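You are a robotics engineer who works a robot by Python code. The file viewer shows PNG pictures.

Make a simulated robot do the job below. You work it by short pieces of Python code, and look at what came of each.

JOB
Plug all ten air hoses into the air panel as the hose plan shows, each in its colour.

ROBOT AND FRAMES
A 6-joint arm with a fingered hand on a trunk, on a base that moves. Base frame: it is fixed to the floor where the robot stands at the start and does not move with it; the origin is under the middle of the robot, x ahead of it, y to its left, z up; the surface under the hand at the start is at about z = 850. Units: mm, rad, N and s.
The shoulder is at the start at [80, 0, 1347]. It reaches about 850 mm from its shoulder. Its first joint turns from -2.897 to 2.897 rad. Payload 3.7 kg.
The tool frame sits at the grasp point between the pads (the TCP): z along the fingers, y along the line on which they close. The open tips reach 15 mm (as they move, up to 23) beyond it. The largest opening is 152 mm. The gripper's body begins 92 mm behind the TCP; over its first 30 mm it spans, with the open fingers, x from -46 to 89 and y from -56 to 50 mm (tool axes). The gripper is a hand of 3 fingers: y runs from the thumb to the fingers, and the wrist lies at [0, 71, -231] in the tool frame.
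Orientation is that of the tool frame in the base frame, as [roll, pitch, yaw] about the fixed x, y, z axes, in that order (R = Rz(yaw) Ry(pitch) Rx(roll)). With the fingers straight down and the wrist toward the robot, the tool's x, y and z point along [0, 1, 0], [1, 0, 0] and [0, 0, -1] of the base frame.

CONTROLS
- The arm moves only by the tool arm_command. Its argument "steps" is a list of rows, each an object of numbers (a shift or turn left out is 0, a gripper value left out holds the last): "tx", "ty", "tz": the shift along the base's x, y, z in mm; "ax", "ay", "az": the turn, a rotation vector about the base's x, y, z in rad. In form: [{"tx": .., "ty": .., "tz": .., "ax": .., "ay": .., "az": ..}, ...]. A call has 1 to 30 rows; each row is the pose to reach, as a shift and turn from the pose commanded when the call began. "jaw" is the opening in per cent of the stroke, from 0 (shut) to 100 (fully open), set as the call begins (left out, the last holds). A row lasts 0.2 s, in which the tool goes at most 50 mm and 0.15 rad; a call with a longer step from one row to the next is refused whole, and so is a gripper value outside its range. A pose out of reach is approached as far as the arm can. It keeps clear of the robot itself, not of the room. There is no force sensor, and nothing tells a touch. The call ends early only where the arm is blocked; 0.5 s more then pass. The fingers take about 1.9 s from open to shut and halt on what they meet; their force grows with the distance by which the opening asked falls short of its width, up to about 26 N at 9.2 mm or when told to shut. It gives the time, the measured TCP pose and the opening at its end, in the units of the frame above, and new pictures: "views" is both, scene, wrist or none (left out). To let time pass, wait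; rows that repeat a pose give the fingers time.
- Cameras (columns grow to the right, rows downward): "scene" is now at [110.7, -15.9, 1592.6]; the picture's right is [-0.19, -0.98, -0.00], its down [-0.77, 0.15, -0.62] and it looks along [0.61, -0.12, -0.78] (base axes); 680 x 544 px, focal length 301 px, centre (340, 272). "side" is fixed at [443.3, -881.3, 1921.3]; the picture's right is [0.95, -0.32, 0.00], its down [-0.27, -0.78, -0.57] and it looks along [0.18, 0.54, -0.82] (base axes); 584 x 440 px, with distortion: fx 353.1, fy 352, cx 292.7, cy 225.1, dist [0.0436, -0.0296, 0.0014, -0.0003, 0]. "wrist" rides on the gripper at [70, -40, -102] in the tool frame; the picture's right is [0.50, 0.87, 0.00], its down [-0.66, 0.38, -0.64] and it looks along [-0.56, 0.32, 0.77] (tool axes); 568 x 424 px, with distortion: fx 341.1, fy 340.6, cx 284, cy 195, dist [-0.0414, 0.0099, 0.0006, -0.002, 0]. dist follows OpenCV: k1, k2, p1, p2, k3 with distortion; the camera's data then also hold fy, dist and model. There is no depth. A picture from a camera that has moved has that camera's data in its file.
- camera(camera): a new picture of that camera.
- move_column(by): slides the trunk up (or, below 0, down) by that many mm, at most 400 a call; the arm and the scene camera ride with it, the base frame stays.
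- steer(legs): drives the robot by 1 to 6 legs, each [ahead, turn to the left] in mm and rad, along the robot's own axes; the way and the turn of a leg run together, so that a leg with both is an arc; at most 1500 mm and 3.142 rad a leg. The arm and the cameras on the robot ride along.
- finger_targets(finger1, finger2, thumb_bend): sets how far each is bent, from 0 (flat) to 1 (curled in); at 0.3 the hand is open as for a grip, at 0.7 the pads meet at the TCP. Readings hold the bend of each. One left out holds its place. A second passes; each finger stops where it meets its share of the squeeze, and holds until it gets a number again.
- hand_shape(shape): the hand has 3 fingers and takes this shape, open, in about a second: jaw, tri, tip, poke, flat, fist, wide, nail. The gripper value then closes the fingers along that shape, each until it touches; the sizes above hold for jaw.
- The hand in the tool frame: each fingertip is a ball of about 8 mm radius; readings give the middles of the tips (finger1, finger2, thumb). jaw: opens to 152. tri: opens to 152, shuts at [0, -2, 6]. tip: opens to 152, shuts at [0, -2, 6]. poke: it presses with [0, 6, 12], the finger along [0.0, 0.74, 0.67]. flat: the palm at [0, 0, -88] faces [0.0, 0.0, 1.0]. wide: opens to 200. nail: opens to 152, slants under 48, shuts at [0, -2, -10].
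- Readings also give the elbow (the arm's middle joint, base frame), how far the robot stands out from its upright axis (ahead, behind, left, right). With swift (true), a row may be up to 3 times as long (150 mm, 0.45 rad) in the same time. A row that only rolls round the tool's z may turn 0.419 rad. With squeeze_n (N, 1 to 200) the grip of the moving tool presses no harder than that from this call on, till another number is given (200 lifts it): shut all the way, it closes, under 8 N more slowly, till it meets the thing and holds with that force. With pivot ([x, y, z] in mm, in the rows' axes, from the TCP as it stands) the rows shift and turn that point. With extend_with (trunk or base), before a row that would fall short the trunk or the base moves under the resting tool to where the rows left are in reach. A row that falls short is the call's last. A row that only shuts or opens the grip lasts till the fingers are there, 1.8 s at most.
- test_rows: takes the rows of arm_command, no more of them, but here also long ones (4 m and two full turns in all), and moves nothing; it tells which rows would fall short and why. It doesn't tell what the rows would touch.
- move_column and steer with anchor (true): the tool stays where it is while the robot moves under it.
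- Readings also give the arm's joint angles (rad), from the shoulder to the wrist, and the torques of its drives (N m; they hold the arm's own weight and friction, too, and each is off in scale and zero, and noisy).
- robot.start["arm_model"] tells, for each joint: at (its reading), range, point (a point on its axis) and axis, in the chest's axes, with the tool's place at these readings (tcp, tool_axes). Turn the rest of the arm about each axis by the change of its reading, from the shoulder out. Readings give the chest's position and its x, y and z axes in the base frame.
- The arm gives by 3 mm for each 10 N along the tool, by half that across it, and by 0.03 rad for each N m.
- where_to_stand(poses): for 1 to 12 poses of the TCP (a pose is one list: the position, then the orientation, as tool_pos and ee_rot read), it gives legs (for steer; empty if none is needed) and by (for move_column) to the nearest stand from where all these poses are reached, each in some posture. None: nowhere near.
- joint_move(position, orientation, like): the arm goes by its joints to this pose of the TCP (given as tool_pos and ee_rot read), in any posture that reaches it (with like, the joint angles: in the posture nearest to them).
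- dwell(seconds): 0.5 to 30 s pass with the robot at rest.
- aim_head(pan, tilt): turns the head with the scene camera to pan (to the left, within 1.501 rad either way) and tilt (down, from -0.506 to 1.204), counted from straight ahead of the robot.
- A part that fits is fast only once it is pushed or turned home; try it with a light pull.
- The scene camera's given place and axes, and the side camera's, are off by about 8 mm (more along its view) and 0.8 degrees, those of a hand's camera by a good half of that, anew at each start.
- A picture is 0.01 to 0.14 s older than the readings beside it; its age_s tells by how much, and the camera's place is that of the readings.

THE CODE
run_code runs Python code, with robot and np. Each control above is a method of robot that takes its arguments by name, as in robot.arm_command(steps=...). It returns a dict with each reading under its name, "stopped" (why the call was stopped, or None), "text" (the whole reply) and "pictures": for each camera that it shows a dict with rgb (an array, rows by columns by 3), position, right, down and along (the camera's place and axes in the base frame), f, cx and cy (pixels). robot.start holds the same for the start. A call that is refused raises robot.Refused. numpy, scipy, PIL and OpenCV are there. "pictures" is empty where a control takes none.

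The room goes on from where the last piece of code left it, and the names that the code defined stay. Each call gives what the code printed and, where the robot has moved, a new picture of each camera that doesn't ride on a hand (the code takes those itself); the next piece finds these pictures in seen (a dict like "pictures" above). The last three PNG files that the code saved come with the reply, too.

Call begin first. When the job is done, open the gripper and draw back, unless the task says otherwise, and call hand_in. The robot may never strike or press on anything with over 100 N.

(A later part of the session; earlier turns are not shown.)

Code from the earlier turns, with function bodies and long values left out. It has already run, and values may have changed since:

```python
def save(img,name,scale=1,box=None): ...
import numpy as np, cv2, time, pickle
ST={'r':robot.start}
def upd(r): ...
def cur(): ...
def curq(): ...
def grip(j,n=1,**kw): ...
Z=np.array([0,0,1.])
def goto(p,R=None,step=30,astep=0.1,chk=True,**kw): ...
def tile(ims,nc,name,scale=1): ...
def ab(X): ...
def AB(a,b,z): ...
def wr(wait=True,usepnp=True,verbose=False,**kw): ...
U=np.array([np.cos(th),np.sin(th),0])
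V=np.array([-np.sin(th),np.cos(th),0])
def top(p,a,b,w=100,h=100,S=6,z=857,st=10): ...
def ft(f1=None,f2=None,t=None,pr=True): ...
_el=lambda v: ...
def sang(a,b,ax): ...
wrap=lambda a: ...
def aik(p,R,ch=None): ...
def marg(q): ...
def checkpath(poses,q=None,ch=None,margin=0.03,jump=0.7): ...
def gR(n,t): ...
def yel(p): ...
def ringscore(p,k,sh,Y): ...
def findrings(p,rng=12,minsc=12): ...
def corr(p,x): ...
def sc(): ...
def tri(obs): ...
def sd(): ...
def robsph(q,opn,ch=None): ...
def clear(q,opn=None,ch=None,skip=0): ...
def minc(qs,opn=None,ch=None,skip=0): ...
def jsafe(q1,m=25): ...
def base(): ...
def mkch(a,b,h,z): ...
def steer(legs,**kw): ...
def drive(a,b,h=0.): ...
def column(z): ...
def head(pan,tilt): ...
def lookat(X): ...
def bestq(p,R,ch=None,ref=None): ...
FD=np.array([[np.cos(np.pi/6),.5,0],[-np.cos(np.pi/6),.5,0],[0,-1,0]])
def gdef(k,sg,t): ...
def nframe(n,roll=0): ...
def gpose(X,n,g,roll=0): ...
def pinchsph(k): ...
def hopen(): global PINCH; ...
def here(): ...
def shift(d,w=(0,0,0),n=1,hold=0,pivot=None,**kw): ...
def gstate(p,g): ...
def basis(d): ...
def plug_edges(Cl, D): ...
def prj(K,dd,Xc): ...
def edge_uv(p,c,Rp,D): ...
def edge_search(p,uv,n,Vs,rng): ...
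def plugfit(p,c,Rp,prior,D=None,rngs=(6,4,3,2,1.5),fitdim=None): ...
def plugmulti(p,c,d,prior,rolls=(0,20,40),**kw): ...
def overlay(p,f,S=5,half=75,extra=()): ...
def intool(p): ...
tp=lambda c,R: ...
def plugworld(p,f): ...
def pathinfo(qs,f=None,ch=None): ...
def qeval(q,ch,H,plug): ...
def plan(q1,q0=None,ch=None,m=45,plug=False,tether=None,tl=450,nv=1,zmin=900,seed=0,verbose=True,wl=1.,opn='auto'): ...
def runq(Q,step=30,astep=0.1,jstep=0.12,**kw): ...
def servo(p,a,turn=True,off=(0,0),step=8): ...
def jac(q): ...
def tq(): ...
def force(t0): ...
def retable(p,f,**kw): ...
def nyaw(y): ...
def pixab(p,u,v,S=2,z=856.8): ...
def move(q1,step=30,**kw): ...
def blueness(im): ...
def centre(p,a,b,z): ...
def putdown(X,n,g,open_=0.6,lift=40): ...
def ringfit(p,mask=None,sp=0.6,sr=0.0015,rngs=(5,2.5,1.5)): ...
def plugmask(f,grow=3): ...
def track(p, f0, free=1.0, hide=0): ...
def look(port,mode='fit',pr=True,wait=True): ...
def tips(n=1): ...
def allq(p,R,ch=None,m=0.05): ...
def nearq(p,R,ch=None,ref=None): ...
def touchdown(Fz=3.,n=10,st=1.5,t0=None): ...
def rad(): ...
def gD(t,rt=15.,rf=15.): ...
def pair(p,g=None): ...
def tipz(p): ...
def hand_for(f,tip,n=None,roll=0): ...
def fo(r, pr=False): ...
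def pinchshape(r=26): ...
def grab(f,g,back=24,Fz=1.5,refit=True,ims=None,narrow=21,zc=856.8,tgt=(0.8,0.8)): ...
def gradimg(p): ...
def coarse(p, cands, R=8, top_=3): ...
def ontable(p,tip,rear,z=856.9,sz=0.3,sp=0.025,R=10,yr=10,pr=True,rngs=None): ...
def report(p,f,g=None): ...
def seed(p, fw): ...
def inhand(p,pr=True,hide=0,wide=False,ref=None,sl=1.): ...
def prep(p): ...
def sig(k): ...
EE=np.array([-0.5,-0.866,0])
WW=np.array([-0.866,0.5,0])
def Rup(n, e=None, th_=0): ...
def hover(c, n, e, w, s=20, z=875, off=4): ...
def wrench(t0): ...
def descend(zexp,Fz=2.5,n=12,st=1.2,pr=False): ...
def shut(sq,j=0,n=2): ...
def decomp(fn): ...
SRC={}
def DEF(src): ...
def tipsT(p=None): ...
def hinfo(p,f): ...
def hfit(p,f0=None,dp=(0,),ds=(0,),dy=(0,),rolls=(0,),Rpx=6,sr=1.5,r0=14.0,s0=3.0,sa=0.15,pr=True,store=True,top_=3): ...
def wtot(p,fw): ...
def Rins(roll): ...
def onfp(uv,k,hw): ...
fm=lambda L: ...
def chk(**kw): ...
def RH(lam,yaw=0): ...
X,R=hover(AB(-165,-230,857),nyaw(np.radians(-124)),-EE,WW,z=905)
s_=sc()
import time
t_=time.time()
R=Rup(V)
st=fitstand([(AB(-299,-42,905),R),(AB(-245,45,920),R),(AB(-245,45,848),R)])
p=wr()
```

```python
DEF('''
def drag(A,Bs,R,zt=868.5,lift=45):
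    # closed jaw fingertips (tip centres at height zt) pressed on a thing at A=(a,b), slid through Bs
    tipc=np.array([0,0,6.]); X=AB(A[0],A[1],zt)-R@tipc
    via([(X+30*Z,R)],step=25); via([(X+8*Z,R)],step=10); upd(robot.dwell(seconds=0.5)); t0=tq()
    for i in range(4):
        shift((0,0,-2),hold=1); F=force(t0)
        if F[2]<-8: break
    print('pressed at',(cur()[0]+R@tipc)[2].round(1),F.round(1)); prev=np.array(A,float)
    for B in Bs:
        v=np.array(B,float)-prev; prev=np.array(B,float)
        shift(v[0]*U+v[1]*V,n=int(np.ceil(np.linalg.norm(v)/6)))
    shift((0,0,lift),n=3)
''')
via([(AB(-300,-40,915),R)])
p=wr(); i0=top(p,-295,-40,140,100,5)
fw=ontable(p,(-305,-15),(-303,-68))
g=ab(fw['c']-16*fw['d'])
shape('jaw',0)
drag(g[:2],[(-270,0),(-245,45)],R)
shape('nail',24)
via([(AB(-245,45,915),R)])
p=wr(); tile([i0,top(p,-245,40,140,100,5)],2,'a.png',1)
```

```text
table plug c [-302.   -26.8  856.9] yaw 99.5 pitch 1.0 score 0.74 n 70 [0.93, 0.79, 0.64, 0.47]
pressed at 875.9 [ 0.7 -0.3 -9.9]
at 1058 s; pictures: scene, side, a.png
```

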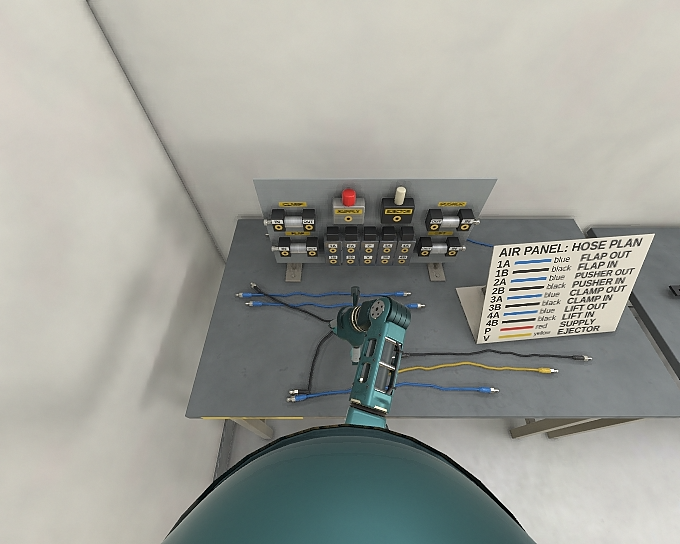

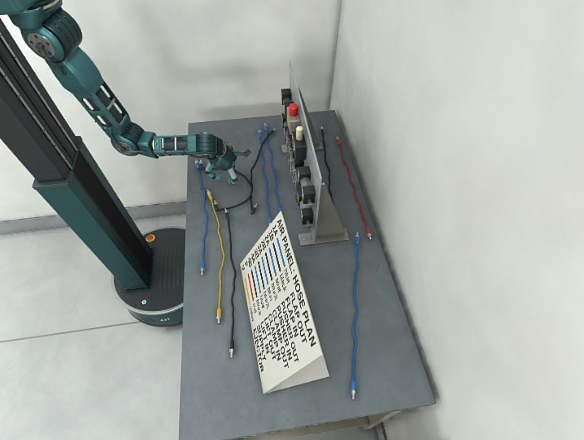

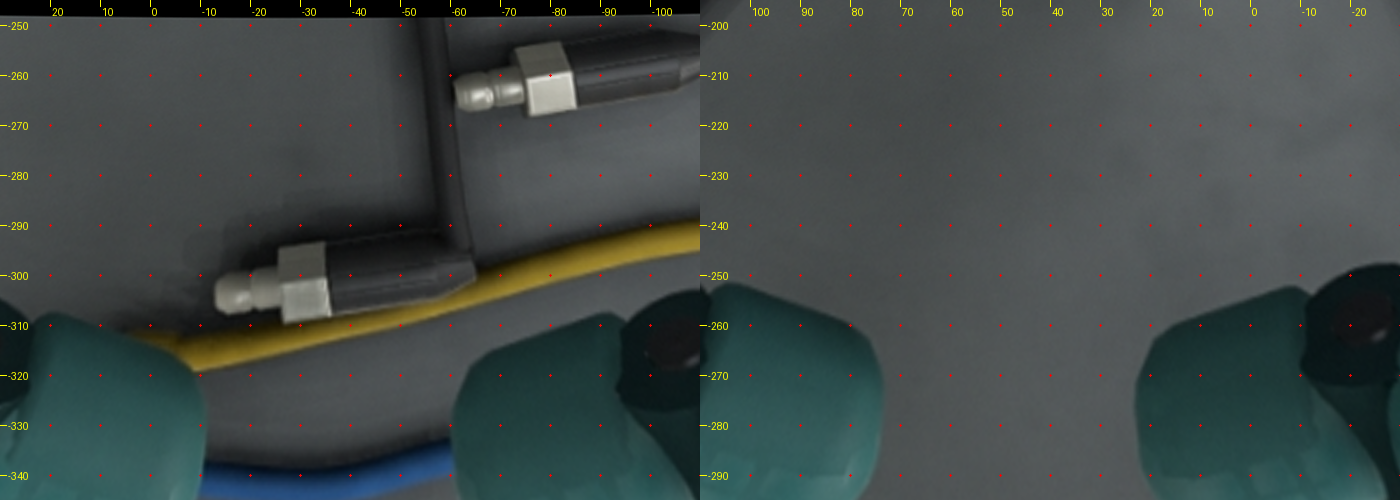

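```python
shape('jaw',2); print(ST['r']['fingertips'],ST['r']['opening'])
X=AB(g[0],g[1],885)-R@np.array([0,0,6.]); via([(X+20*Z,R),(X,R)],step=15); upd(robot.dwell(seconds=0.5)); t0=tq()
for i in range(9):
    shift((0,0,-2),hold=1); F=force(t0); p=wr(usepnp=False); print(tipz(p).round(1) if 0 else (p['tp']+tipsT(p)@p['tR'].T)[:,2].round(1),F.round(1))
    if F[2]<-4: break
save(p['rgb'],'a.png',1.3); save(sd()['rgb'],'b.png',5,(160,140,280,250))
```

```text
[[8.6, 5.4, 6.9], [-7.7, 4.7, 6.3], [-0.4, -9.8, 6.0]] 2.3
[882.7 883.3 883.6] [ 0.3 -0.5 -0.3]
[880.8 881.4 881.7] [ 0.3 -0.3 -0.2]
[878.9 879.6 879.9] [ 0.4 -0.4 -0.1]
[877.  877.6 877.9] [ 0.5  0.1 -0.9]
[874.5 875.2 875.5] [ 0.3 -0.3  0.2]
[873.3 873.1 873.4] [-0.4  0.5 -0.9]
[872.3 872.9 872.4] [-0.4  0.3 -4.5]
at 1076 s; pictures: scene, side, a.png, b.png
```

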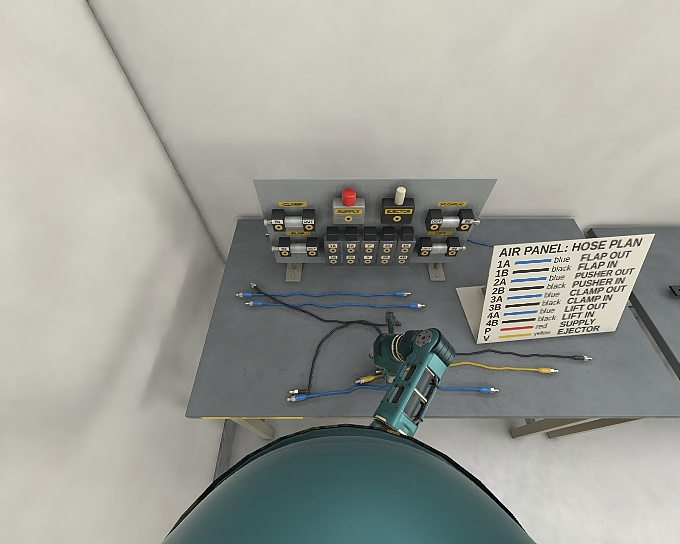

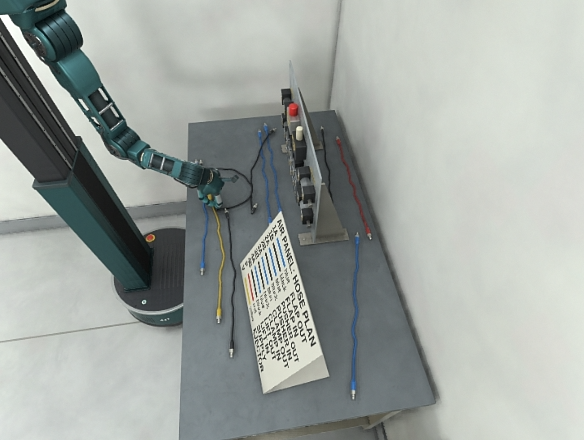

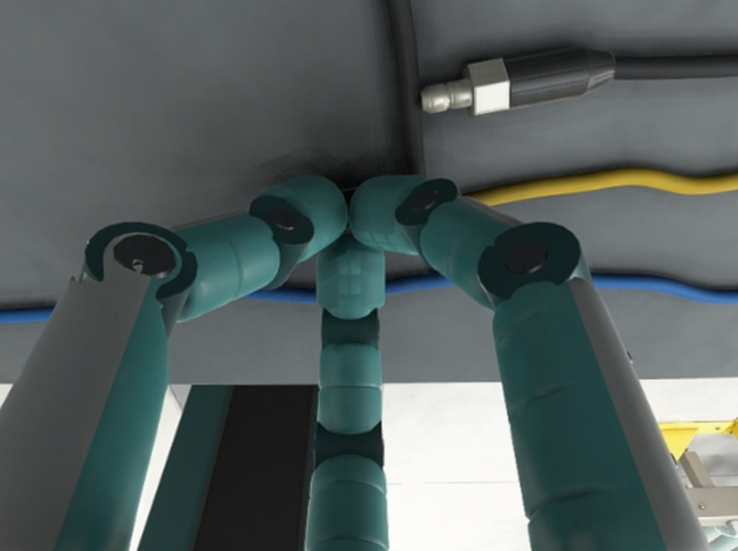

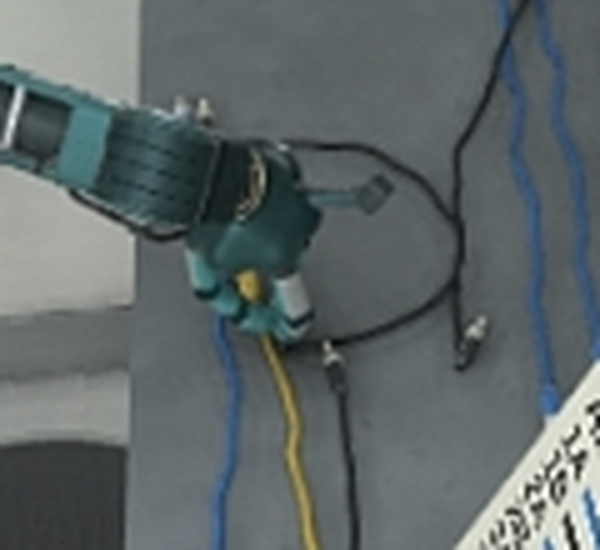

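```python
shift((0,0,-0.7),hold=1)
shift(20*U+45*V,n=9); print(force(t0).round(1)); shift(35*U+40*V,n=9); shift((0,0,45),n=3)
shape('nail',24)
via([(AB(-245,45,912),R)])
p=wr(); save(top(p,-245,40,160,120,5),'a.png',1)
```

```text
[ 0.2  0.  -0.7]
at 1087 s; pictures: scene, side, a.png
```

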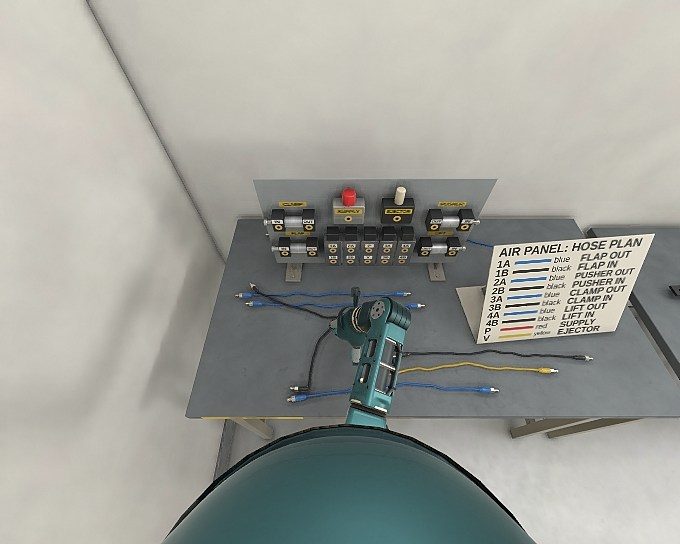

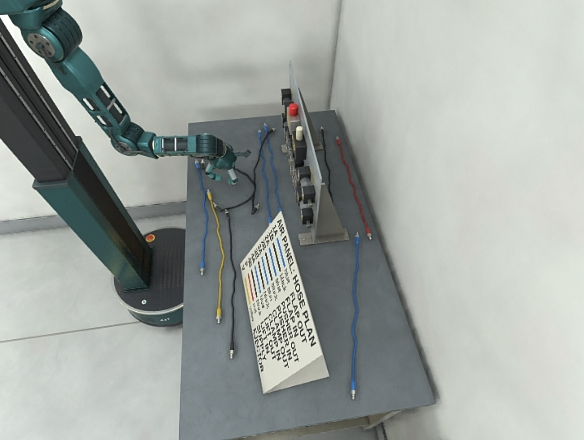

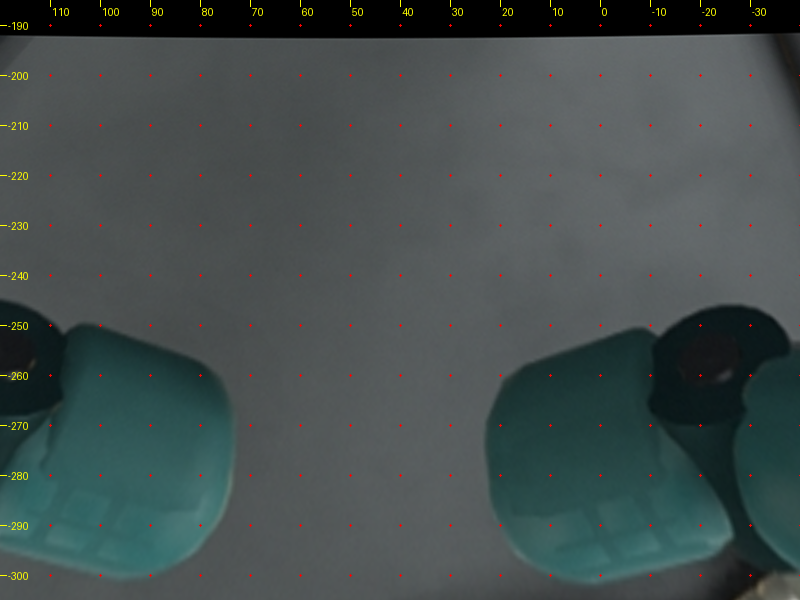

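```python
R=Rup(nyaw(np.radians(75)))
via([(AB(-225,-42,905),R)])
p=wr(); save(top(p,-235,-42,130,110,6,z=853.3),'a.png',1)
```

```text
at 1089 s; pictures: scene, side, a.png
```

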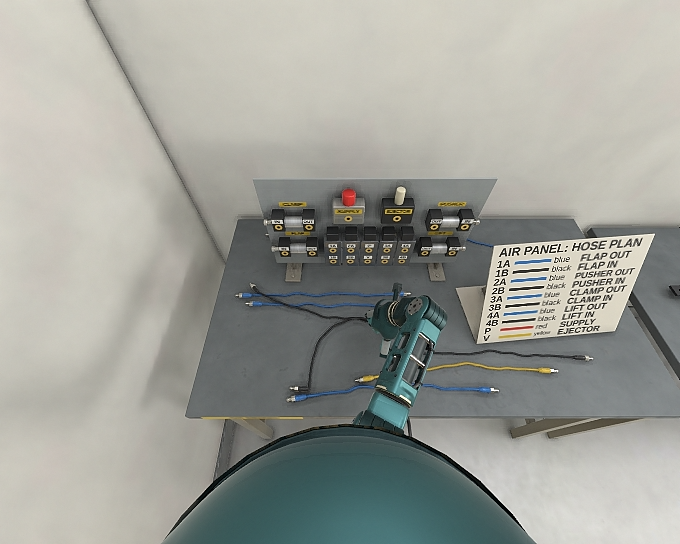

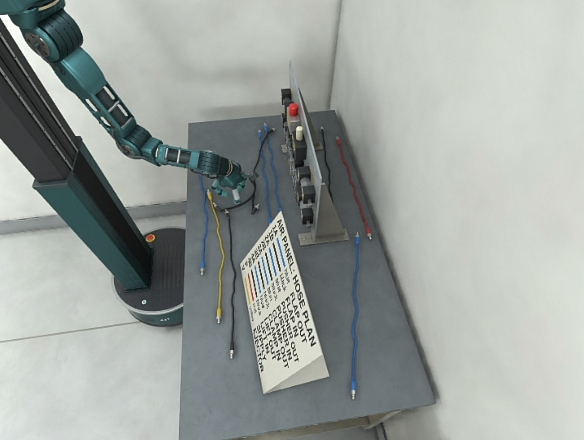

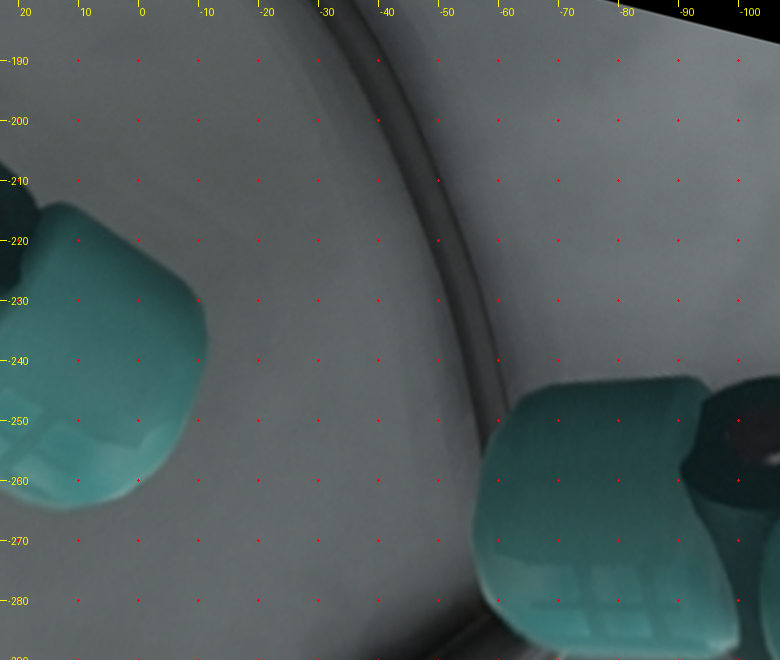

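```python
print(sorted(SRC.keys()))
print(cur(), curq(), base())
p=wr(); save(p['rgb'],'w.png',2)
s=sc(); save(s['rgb'],'s.png',2)
```

```text
['G_', 'RL', 'Rfor', 'ahead', 'dpick', 'drag', 'fitstand', 'fjoints', 'gripT', 'handa', 'hfit', 'hfit2', 'hinfo', 'hookpose', 'info2', 'laydown', 'look3', 'margin', 'npick', 'portpose', 'qm', 'repivot', 'setstand', 'shape', 'sidestep', 'standscore', 'support', 'tipP', 'tipT', 'tipsT', 'toa', 'udir', 'via', 'wtot']
(array([517.5, -10.7, 905.2]), array([[ 0.569, -0.823, -0.005],
       [-0.823, -0.569, -0.008],
       [ 0.004,  0.009, -1.   ]])) [ 0.485  0.204  1.48   0.658 -1.471  1.873] (np.float64(-679.3412956252632), np.float64(78.68637931894719), np.float64(0.0009866488707039878), np.float64(1468.3))
at 1090 s; pictures: scene, side, w.png, s.png
```

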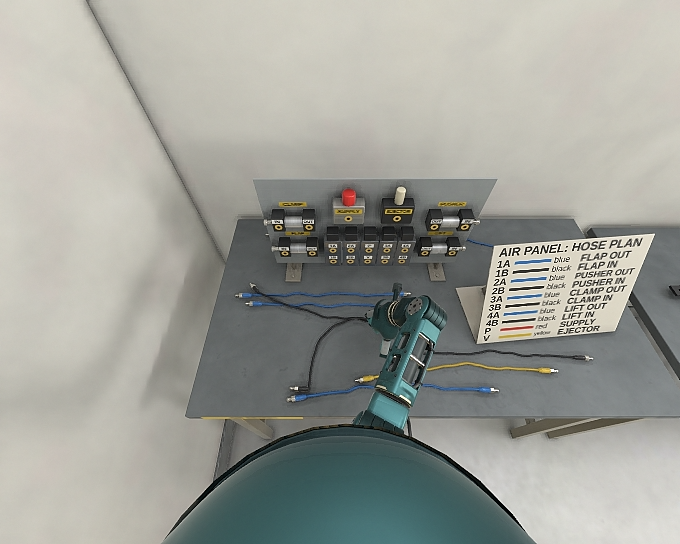

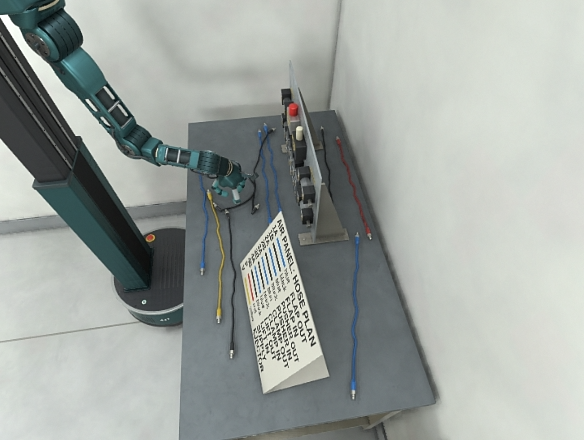

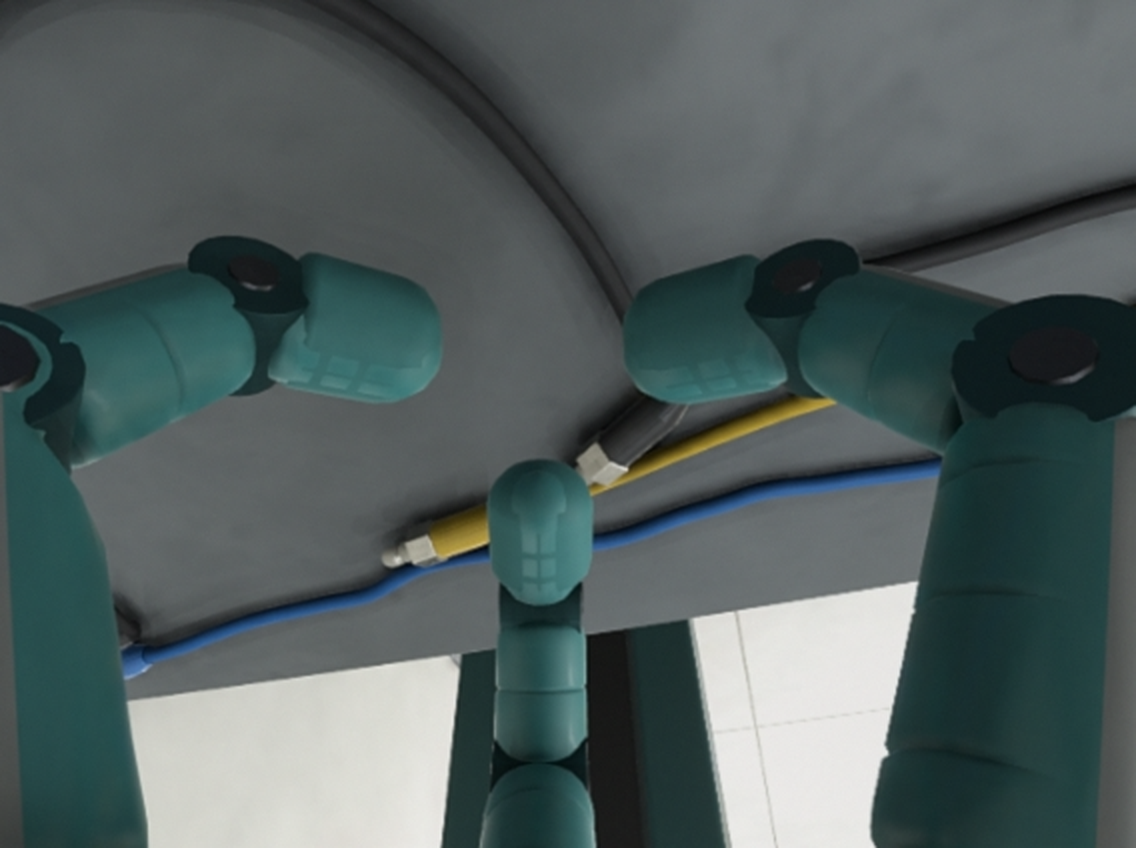

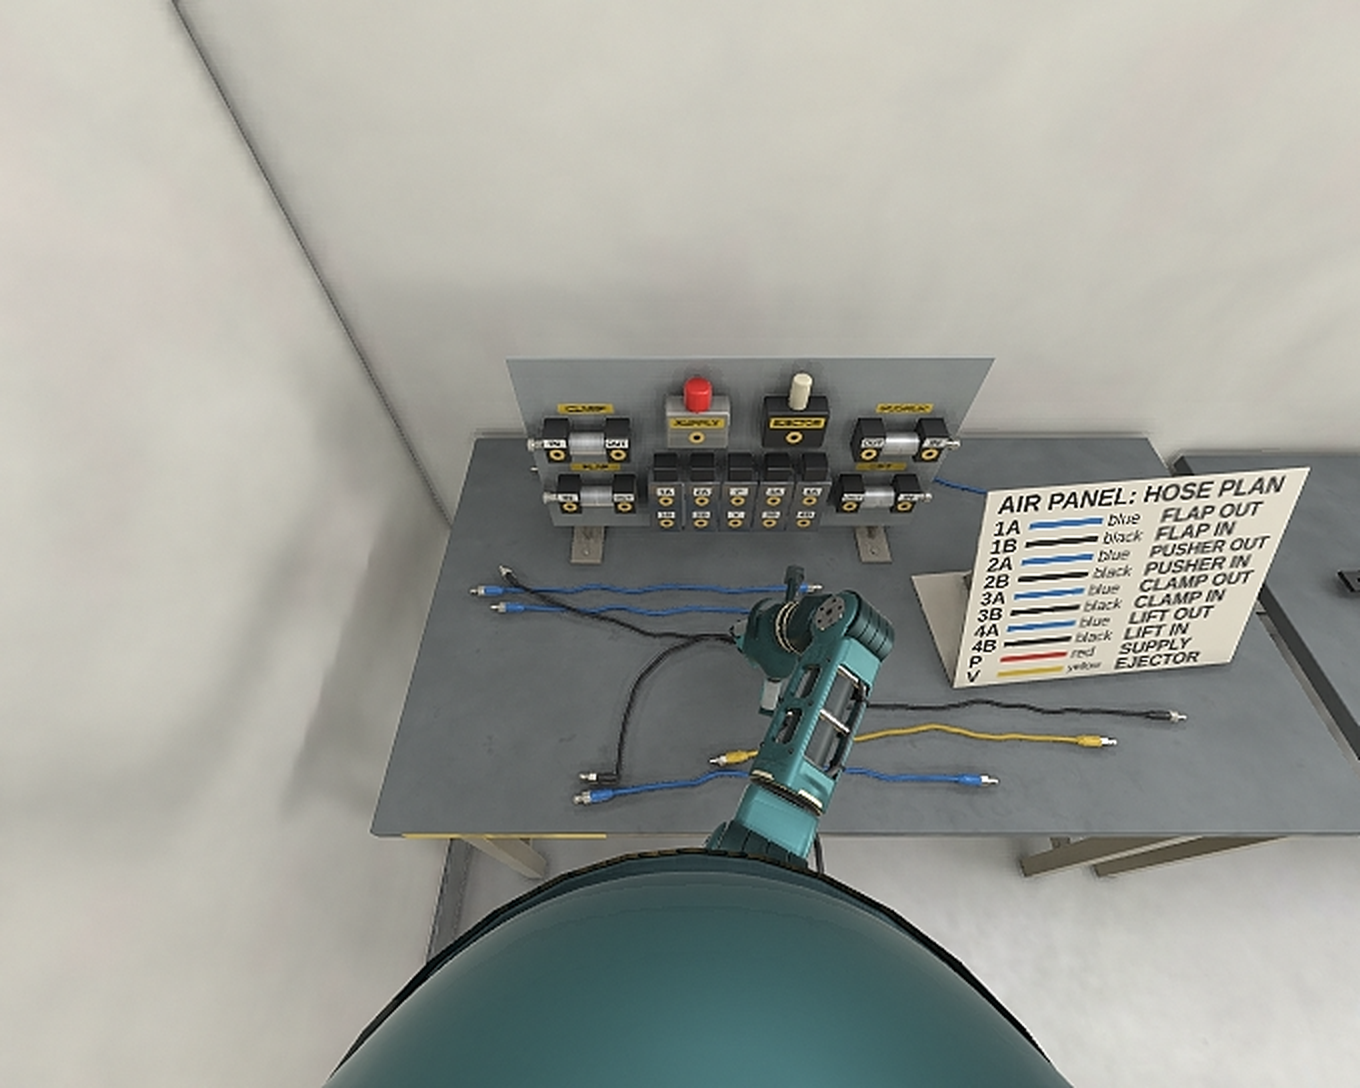

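```python
import ast
def src(name):
    t=SRC[name]; m=ast.parse(t)
    for nd in m.body:
        if isinstance(nd,ast.FunctionDef) and nd.name==name: print(ast.get_source_segment(t,nd)); print()
for k in ['npick','hfit2','info2','repivot','via','shape','fitstand','setstand','toa','sidestep','G_']: src(k)
```

```text
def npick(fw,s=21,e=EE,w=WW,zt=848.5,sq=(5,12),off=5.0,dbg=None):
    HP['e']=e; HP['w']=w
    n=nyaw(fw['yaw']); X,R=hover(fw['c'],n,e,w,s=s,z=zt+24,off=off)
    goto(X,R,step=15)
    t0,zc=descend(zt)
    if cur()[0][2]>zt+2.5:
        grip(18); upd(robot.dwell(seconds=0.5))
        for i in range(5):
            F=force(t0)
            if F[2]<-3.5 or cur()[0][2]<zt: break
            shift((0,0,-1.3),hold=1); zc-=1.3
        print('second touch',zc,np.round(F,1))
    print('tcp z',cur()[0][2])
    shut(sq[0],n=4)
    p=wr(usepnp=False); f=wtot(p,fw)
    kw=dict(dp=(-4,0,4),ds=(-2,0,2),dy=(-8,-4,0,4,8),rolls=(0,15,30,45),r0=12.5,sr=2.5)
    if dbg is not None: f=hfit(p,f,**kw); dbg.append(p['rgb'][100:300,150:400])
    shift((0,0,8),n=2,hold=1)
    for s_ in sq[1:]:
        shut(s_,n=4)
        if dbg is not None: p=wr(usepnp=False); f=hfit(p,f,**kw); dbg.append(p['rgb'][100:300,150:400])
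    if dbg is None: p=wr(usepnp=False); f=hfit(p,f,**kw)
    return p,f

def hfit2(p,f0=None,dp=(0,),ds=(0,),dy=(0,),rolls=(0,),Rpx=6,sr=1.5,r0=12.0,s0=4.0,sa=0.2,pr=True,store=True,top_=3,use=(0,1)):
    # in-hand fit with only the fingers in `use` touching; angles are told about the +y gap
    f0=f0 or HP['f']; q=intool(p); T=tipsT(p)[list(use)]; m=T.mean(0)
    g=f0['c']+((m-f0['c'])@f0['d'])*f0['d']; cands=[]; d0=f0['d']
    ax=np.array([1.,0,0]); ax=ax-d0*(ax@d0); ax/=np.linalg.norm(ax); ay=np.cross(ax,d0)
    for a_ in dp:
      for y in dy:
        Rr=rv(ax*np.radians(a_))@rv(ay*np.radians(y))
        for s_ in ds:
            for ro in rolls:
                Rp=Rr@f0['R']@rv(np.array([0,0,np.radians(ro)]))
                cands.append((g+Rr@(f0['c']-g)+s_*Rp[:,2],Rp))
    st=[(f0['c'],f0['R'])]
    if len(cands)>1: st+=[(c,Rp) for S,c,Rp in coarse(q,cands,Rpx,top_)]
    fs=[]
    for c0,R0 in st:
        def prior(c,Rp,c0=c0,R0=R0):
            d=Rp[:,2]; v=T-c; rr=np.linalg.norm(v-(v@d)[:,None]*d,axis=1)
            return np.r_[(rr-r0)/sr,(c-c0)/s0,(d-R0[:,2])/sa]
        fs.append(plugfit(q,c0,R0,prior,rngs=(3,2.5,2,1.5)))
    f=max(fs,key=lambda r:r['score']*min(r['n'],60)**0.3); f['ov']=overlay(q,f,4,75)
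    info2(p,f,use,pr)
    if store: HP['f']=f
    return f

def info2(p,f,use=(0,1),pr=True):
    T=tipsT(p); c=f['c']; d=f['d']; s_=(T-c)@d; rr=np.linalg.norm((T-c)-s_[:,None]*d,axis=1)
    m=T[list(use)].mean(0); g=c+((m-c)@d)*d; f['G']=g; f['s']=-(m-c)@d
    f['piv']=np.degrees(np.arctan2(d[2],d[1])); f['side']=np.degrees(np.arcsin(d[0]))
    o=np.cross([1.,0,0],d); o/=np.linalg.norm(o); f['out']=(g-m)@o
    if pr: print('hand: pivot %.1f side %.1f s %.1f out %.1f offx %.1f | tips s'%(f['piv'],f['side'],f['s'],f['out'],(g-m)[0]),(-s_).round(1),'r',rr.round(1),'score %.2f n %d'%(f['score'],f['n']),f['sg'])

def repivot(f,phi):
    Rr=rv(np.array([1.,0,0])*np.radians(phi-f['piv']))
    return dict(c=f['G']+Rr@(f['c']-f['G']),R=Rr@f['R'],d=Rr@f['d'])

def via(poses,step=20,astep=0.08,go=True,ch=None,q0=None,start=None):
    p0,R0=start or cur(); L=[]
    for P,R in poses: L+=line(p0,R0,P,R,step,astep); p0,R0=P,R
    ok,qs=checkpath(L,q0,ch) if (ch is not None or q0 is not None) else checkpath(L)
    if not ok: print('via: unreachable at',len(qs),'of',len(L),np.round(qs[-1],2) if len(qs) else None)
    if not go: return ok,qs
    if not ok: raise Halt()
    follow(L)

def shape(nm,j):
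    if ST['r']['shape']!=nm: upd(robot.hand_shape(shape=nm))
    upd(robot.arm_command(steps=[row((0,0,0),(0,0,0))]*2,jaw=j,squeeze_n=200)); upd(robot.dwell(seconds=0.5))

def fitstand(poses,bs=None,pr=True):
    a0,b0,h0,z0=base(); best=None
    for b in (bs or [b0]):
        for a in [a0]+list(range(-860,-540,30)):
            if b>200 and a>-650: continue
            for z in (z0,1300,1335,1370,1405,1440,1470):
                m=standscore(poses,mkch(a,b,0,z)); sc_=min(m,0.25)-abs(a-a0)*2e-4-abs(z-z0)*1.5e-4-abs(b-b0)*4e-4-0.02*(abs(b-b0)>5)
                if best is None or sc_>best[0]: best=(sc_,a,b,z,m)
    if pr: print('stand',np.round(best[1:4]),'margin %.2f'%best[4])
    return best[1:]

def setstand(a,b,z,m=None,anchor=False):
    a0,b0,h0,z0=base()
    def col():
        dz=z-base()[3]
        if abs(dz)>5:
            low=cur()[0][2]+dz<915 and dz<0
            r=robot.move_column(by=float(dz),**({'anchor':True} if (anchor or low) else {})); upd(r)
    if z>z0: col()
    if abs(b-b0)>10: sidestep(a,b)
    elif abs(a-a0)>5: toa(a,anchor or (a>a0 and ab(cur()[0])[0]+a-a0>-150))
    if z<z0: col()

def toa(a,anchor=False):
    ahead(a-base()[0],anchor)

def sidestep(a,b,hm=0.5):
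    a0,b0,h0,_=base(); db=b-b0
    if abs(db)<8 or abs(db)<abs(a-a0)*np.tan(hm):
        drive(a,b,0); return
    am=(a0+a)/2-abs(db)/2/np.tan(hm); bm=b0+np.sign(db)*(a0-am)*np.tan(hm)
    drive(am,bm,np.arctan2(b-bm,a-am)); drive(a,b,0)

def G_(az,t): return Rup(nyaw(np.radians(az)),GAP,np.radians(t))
at 1090 s; pictures: none, as the robot has not moved
```

```python
decomp(hover); decomp(descend); decomp(shut); decomp(ft); decomp(top)
p=wr(usepnp=False)
im=top(p,-240,-20,260,200,4,z=853.5)
save(im,'t.png',1)
```

```text
Rup n e c2 =>('R', 'c') s n * - off R w @ * - =>('X', 'X') .copy c0 =>('X', 'z') X 2 []=
X R L2 ret
cur c0 =>('X', 'R') X .copy c0 =>('X', 'zexp') 9 + X 2 []= goto X R 6 ('step',) c3
upd robot .dwell 0.5 ('seconds',) c1 c1 tq c0 =>t0
zexp 9 + =>zc
range n c1 =>i
zc zexp 3 + bool(<) ? st 3.0 =>s_
shift 0 0 s_ neg L3 1 ('hold',) c2 zc s_ -= =>zc
force t0 c1 =>F
pr ? print round zc 1 c2 np .round F 1 c2 c2
F 2 [] Fz neg bool(<) ?
print 'touch at cmd z %.1f' zc % np .round F 1 c2 c2
t0 zc L2 ret
upd robot .arm_command row (0, 0, 0) (0, 0, 0) c2 L1 n * j sq ('steps', 'jaw', 'squeeze_n') c3 c1
ST 'r' [] =>r print 'opening' r 'opening' [] r 'fingertips' [] c3 ret
dict f1 f2 t ('finger1', 'finger2', 'thumb_bend') c3 .items c0 k v =>('k', 'v') v ? k float v c1 =>kw =>k =>v
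upd robot .finger_targets () kw c1 c1 =>r
pr ? print kw 'bend' r 'bend' [] 'tips' r 'fingertips' [] 'open' r 'opening' [] c7
r ret
=>v =>k
grid ortho p AB a b z c3 V neg U neg w h S c7 w h S st b a -1 -1 c9 ret
at 1090 s; pictures: scene, side, t.png
```

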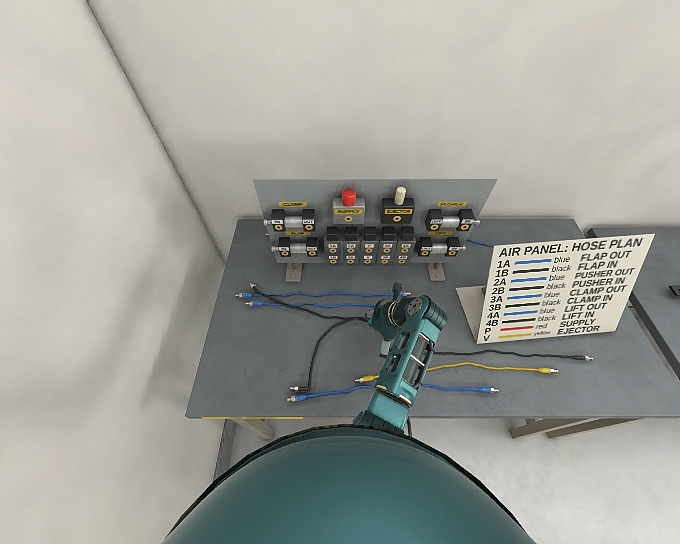

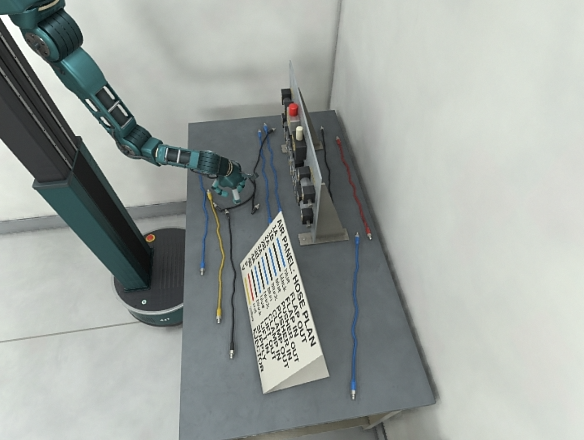

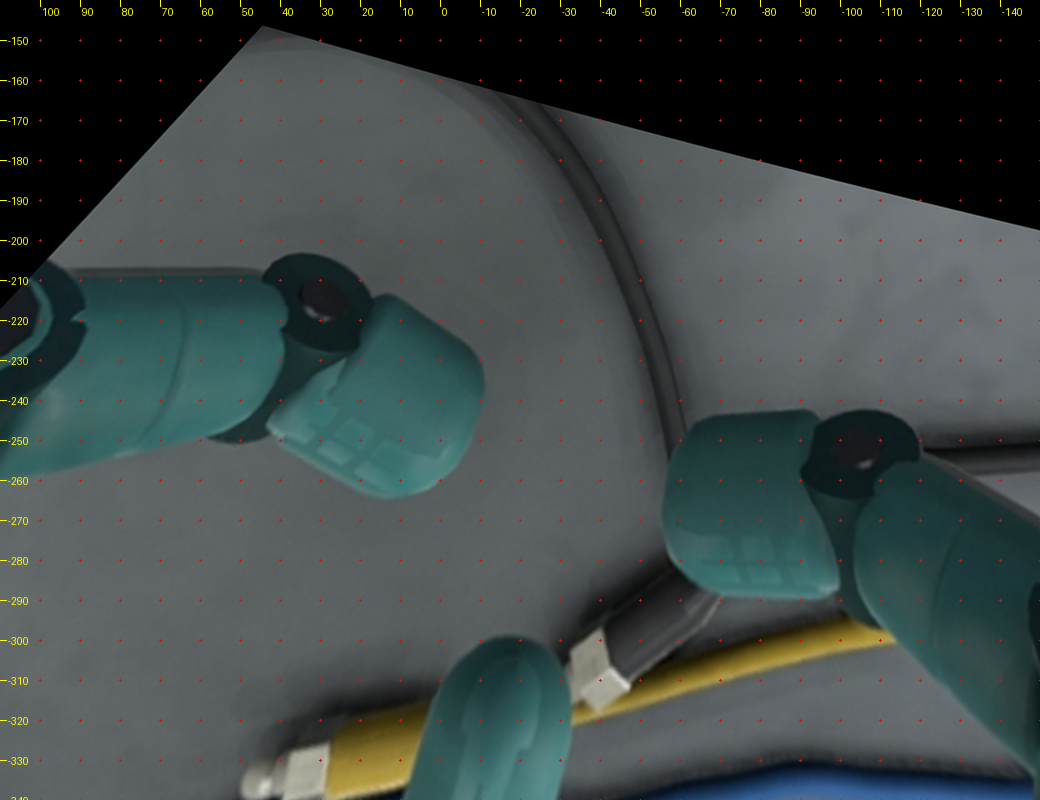

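```python
e6=udir(np.radians(-60)); w6=FD[0]
X,R=hover(AB(-218,-50,853),nyaw(np.radians(17)),e6,w6,s=0,z=873,off=3)
goto(X,R,step=15)
t0,zc=descend(849)
print(cur()[0])
shut(5,n=4)
p=wr(usepnp=False); save(p['rgb'],'w0.png',1)
shift((0,0,12),n=2,hold=1)
d=45*U+60*V
shift(d,n=8,hold=1)
p=wr(usepnp=False); save(p['rgb'],'w.png',2)
print(ST['r']['opening'])
```

```text
touch at cmd z 846.6 [ 0.5 -0.1 -4.1]
[524.2 -16.  848.6]
opening 10.4 [[10.4, 5.9, -10.4], [-10.6, 6.4, -9.9], [-0.2, -14.4, -10.3]]
2.1
at 1101 s; pictures: scene, side, w0.png, w.png
```

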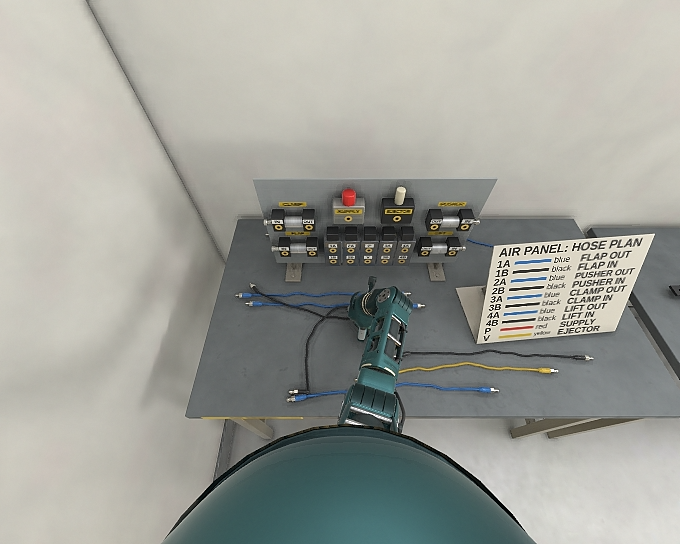

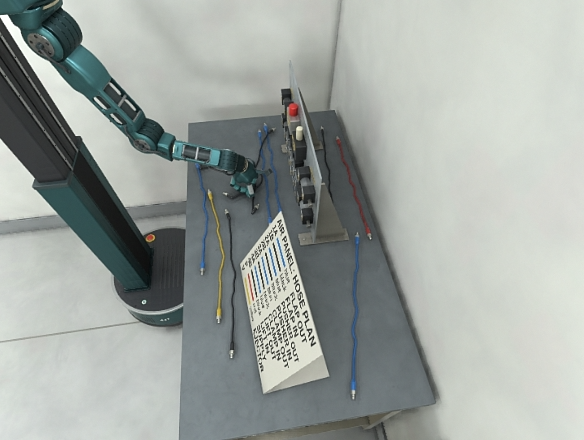

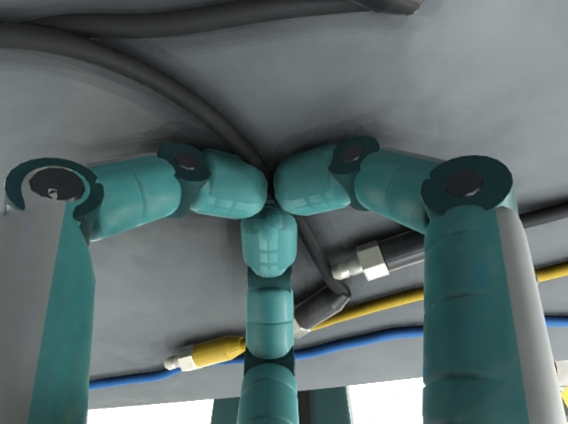

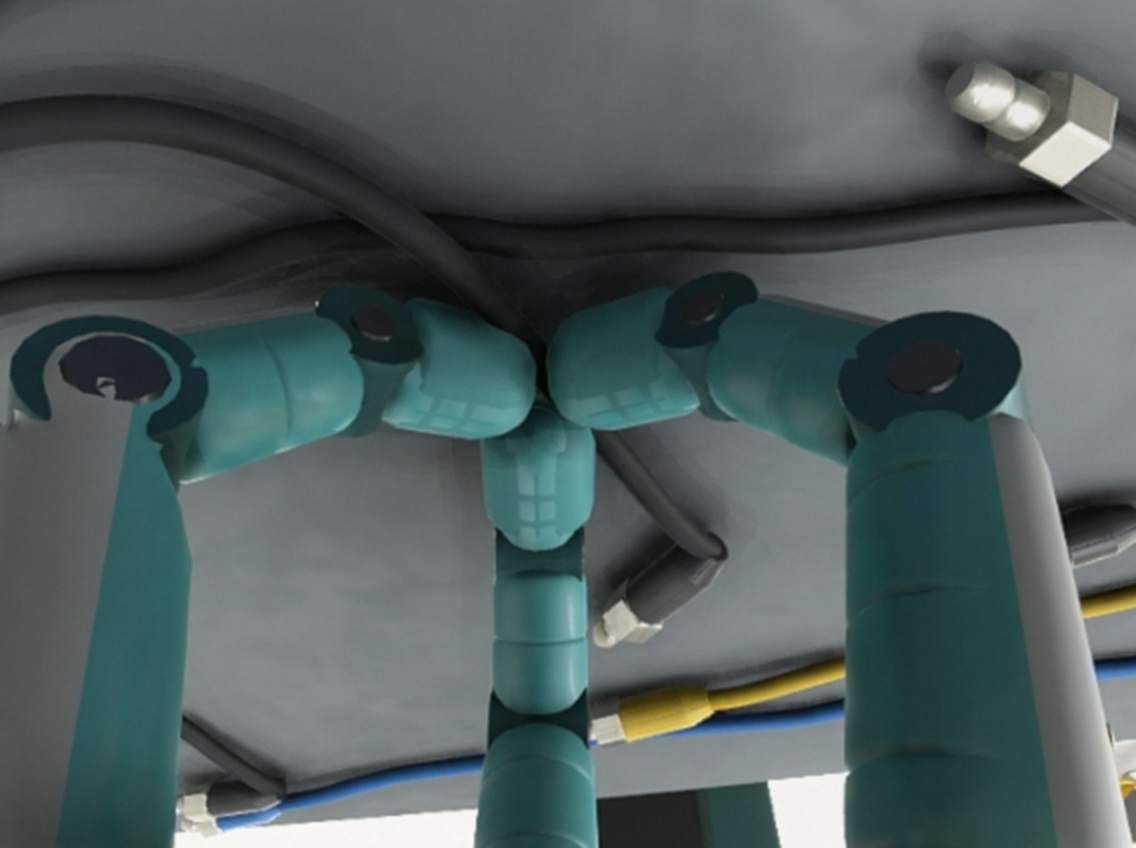

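```python
shift((0,0,-8),n=2,hold=1)
grip(24); upd(robot.dwell(seconds=0.5))
shift((0,0,55),n=4)
p=wr(usepnp=False)
im=top(p,-250,60,400,300,2.5,z=856,st=20)
save(im,'t.png',1)
print(ab(cur()[0]))
```

```text
[-173.351   12.231  905.6  ]
at 1106 s; pictures: scene, side, t.png
```

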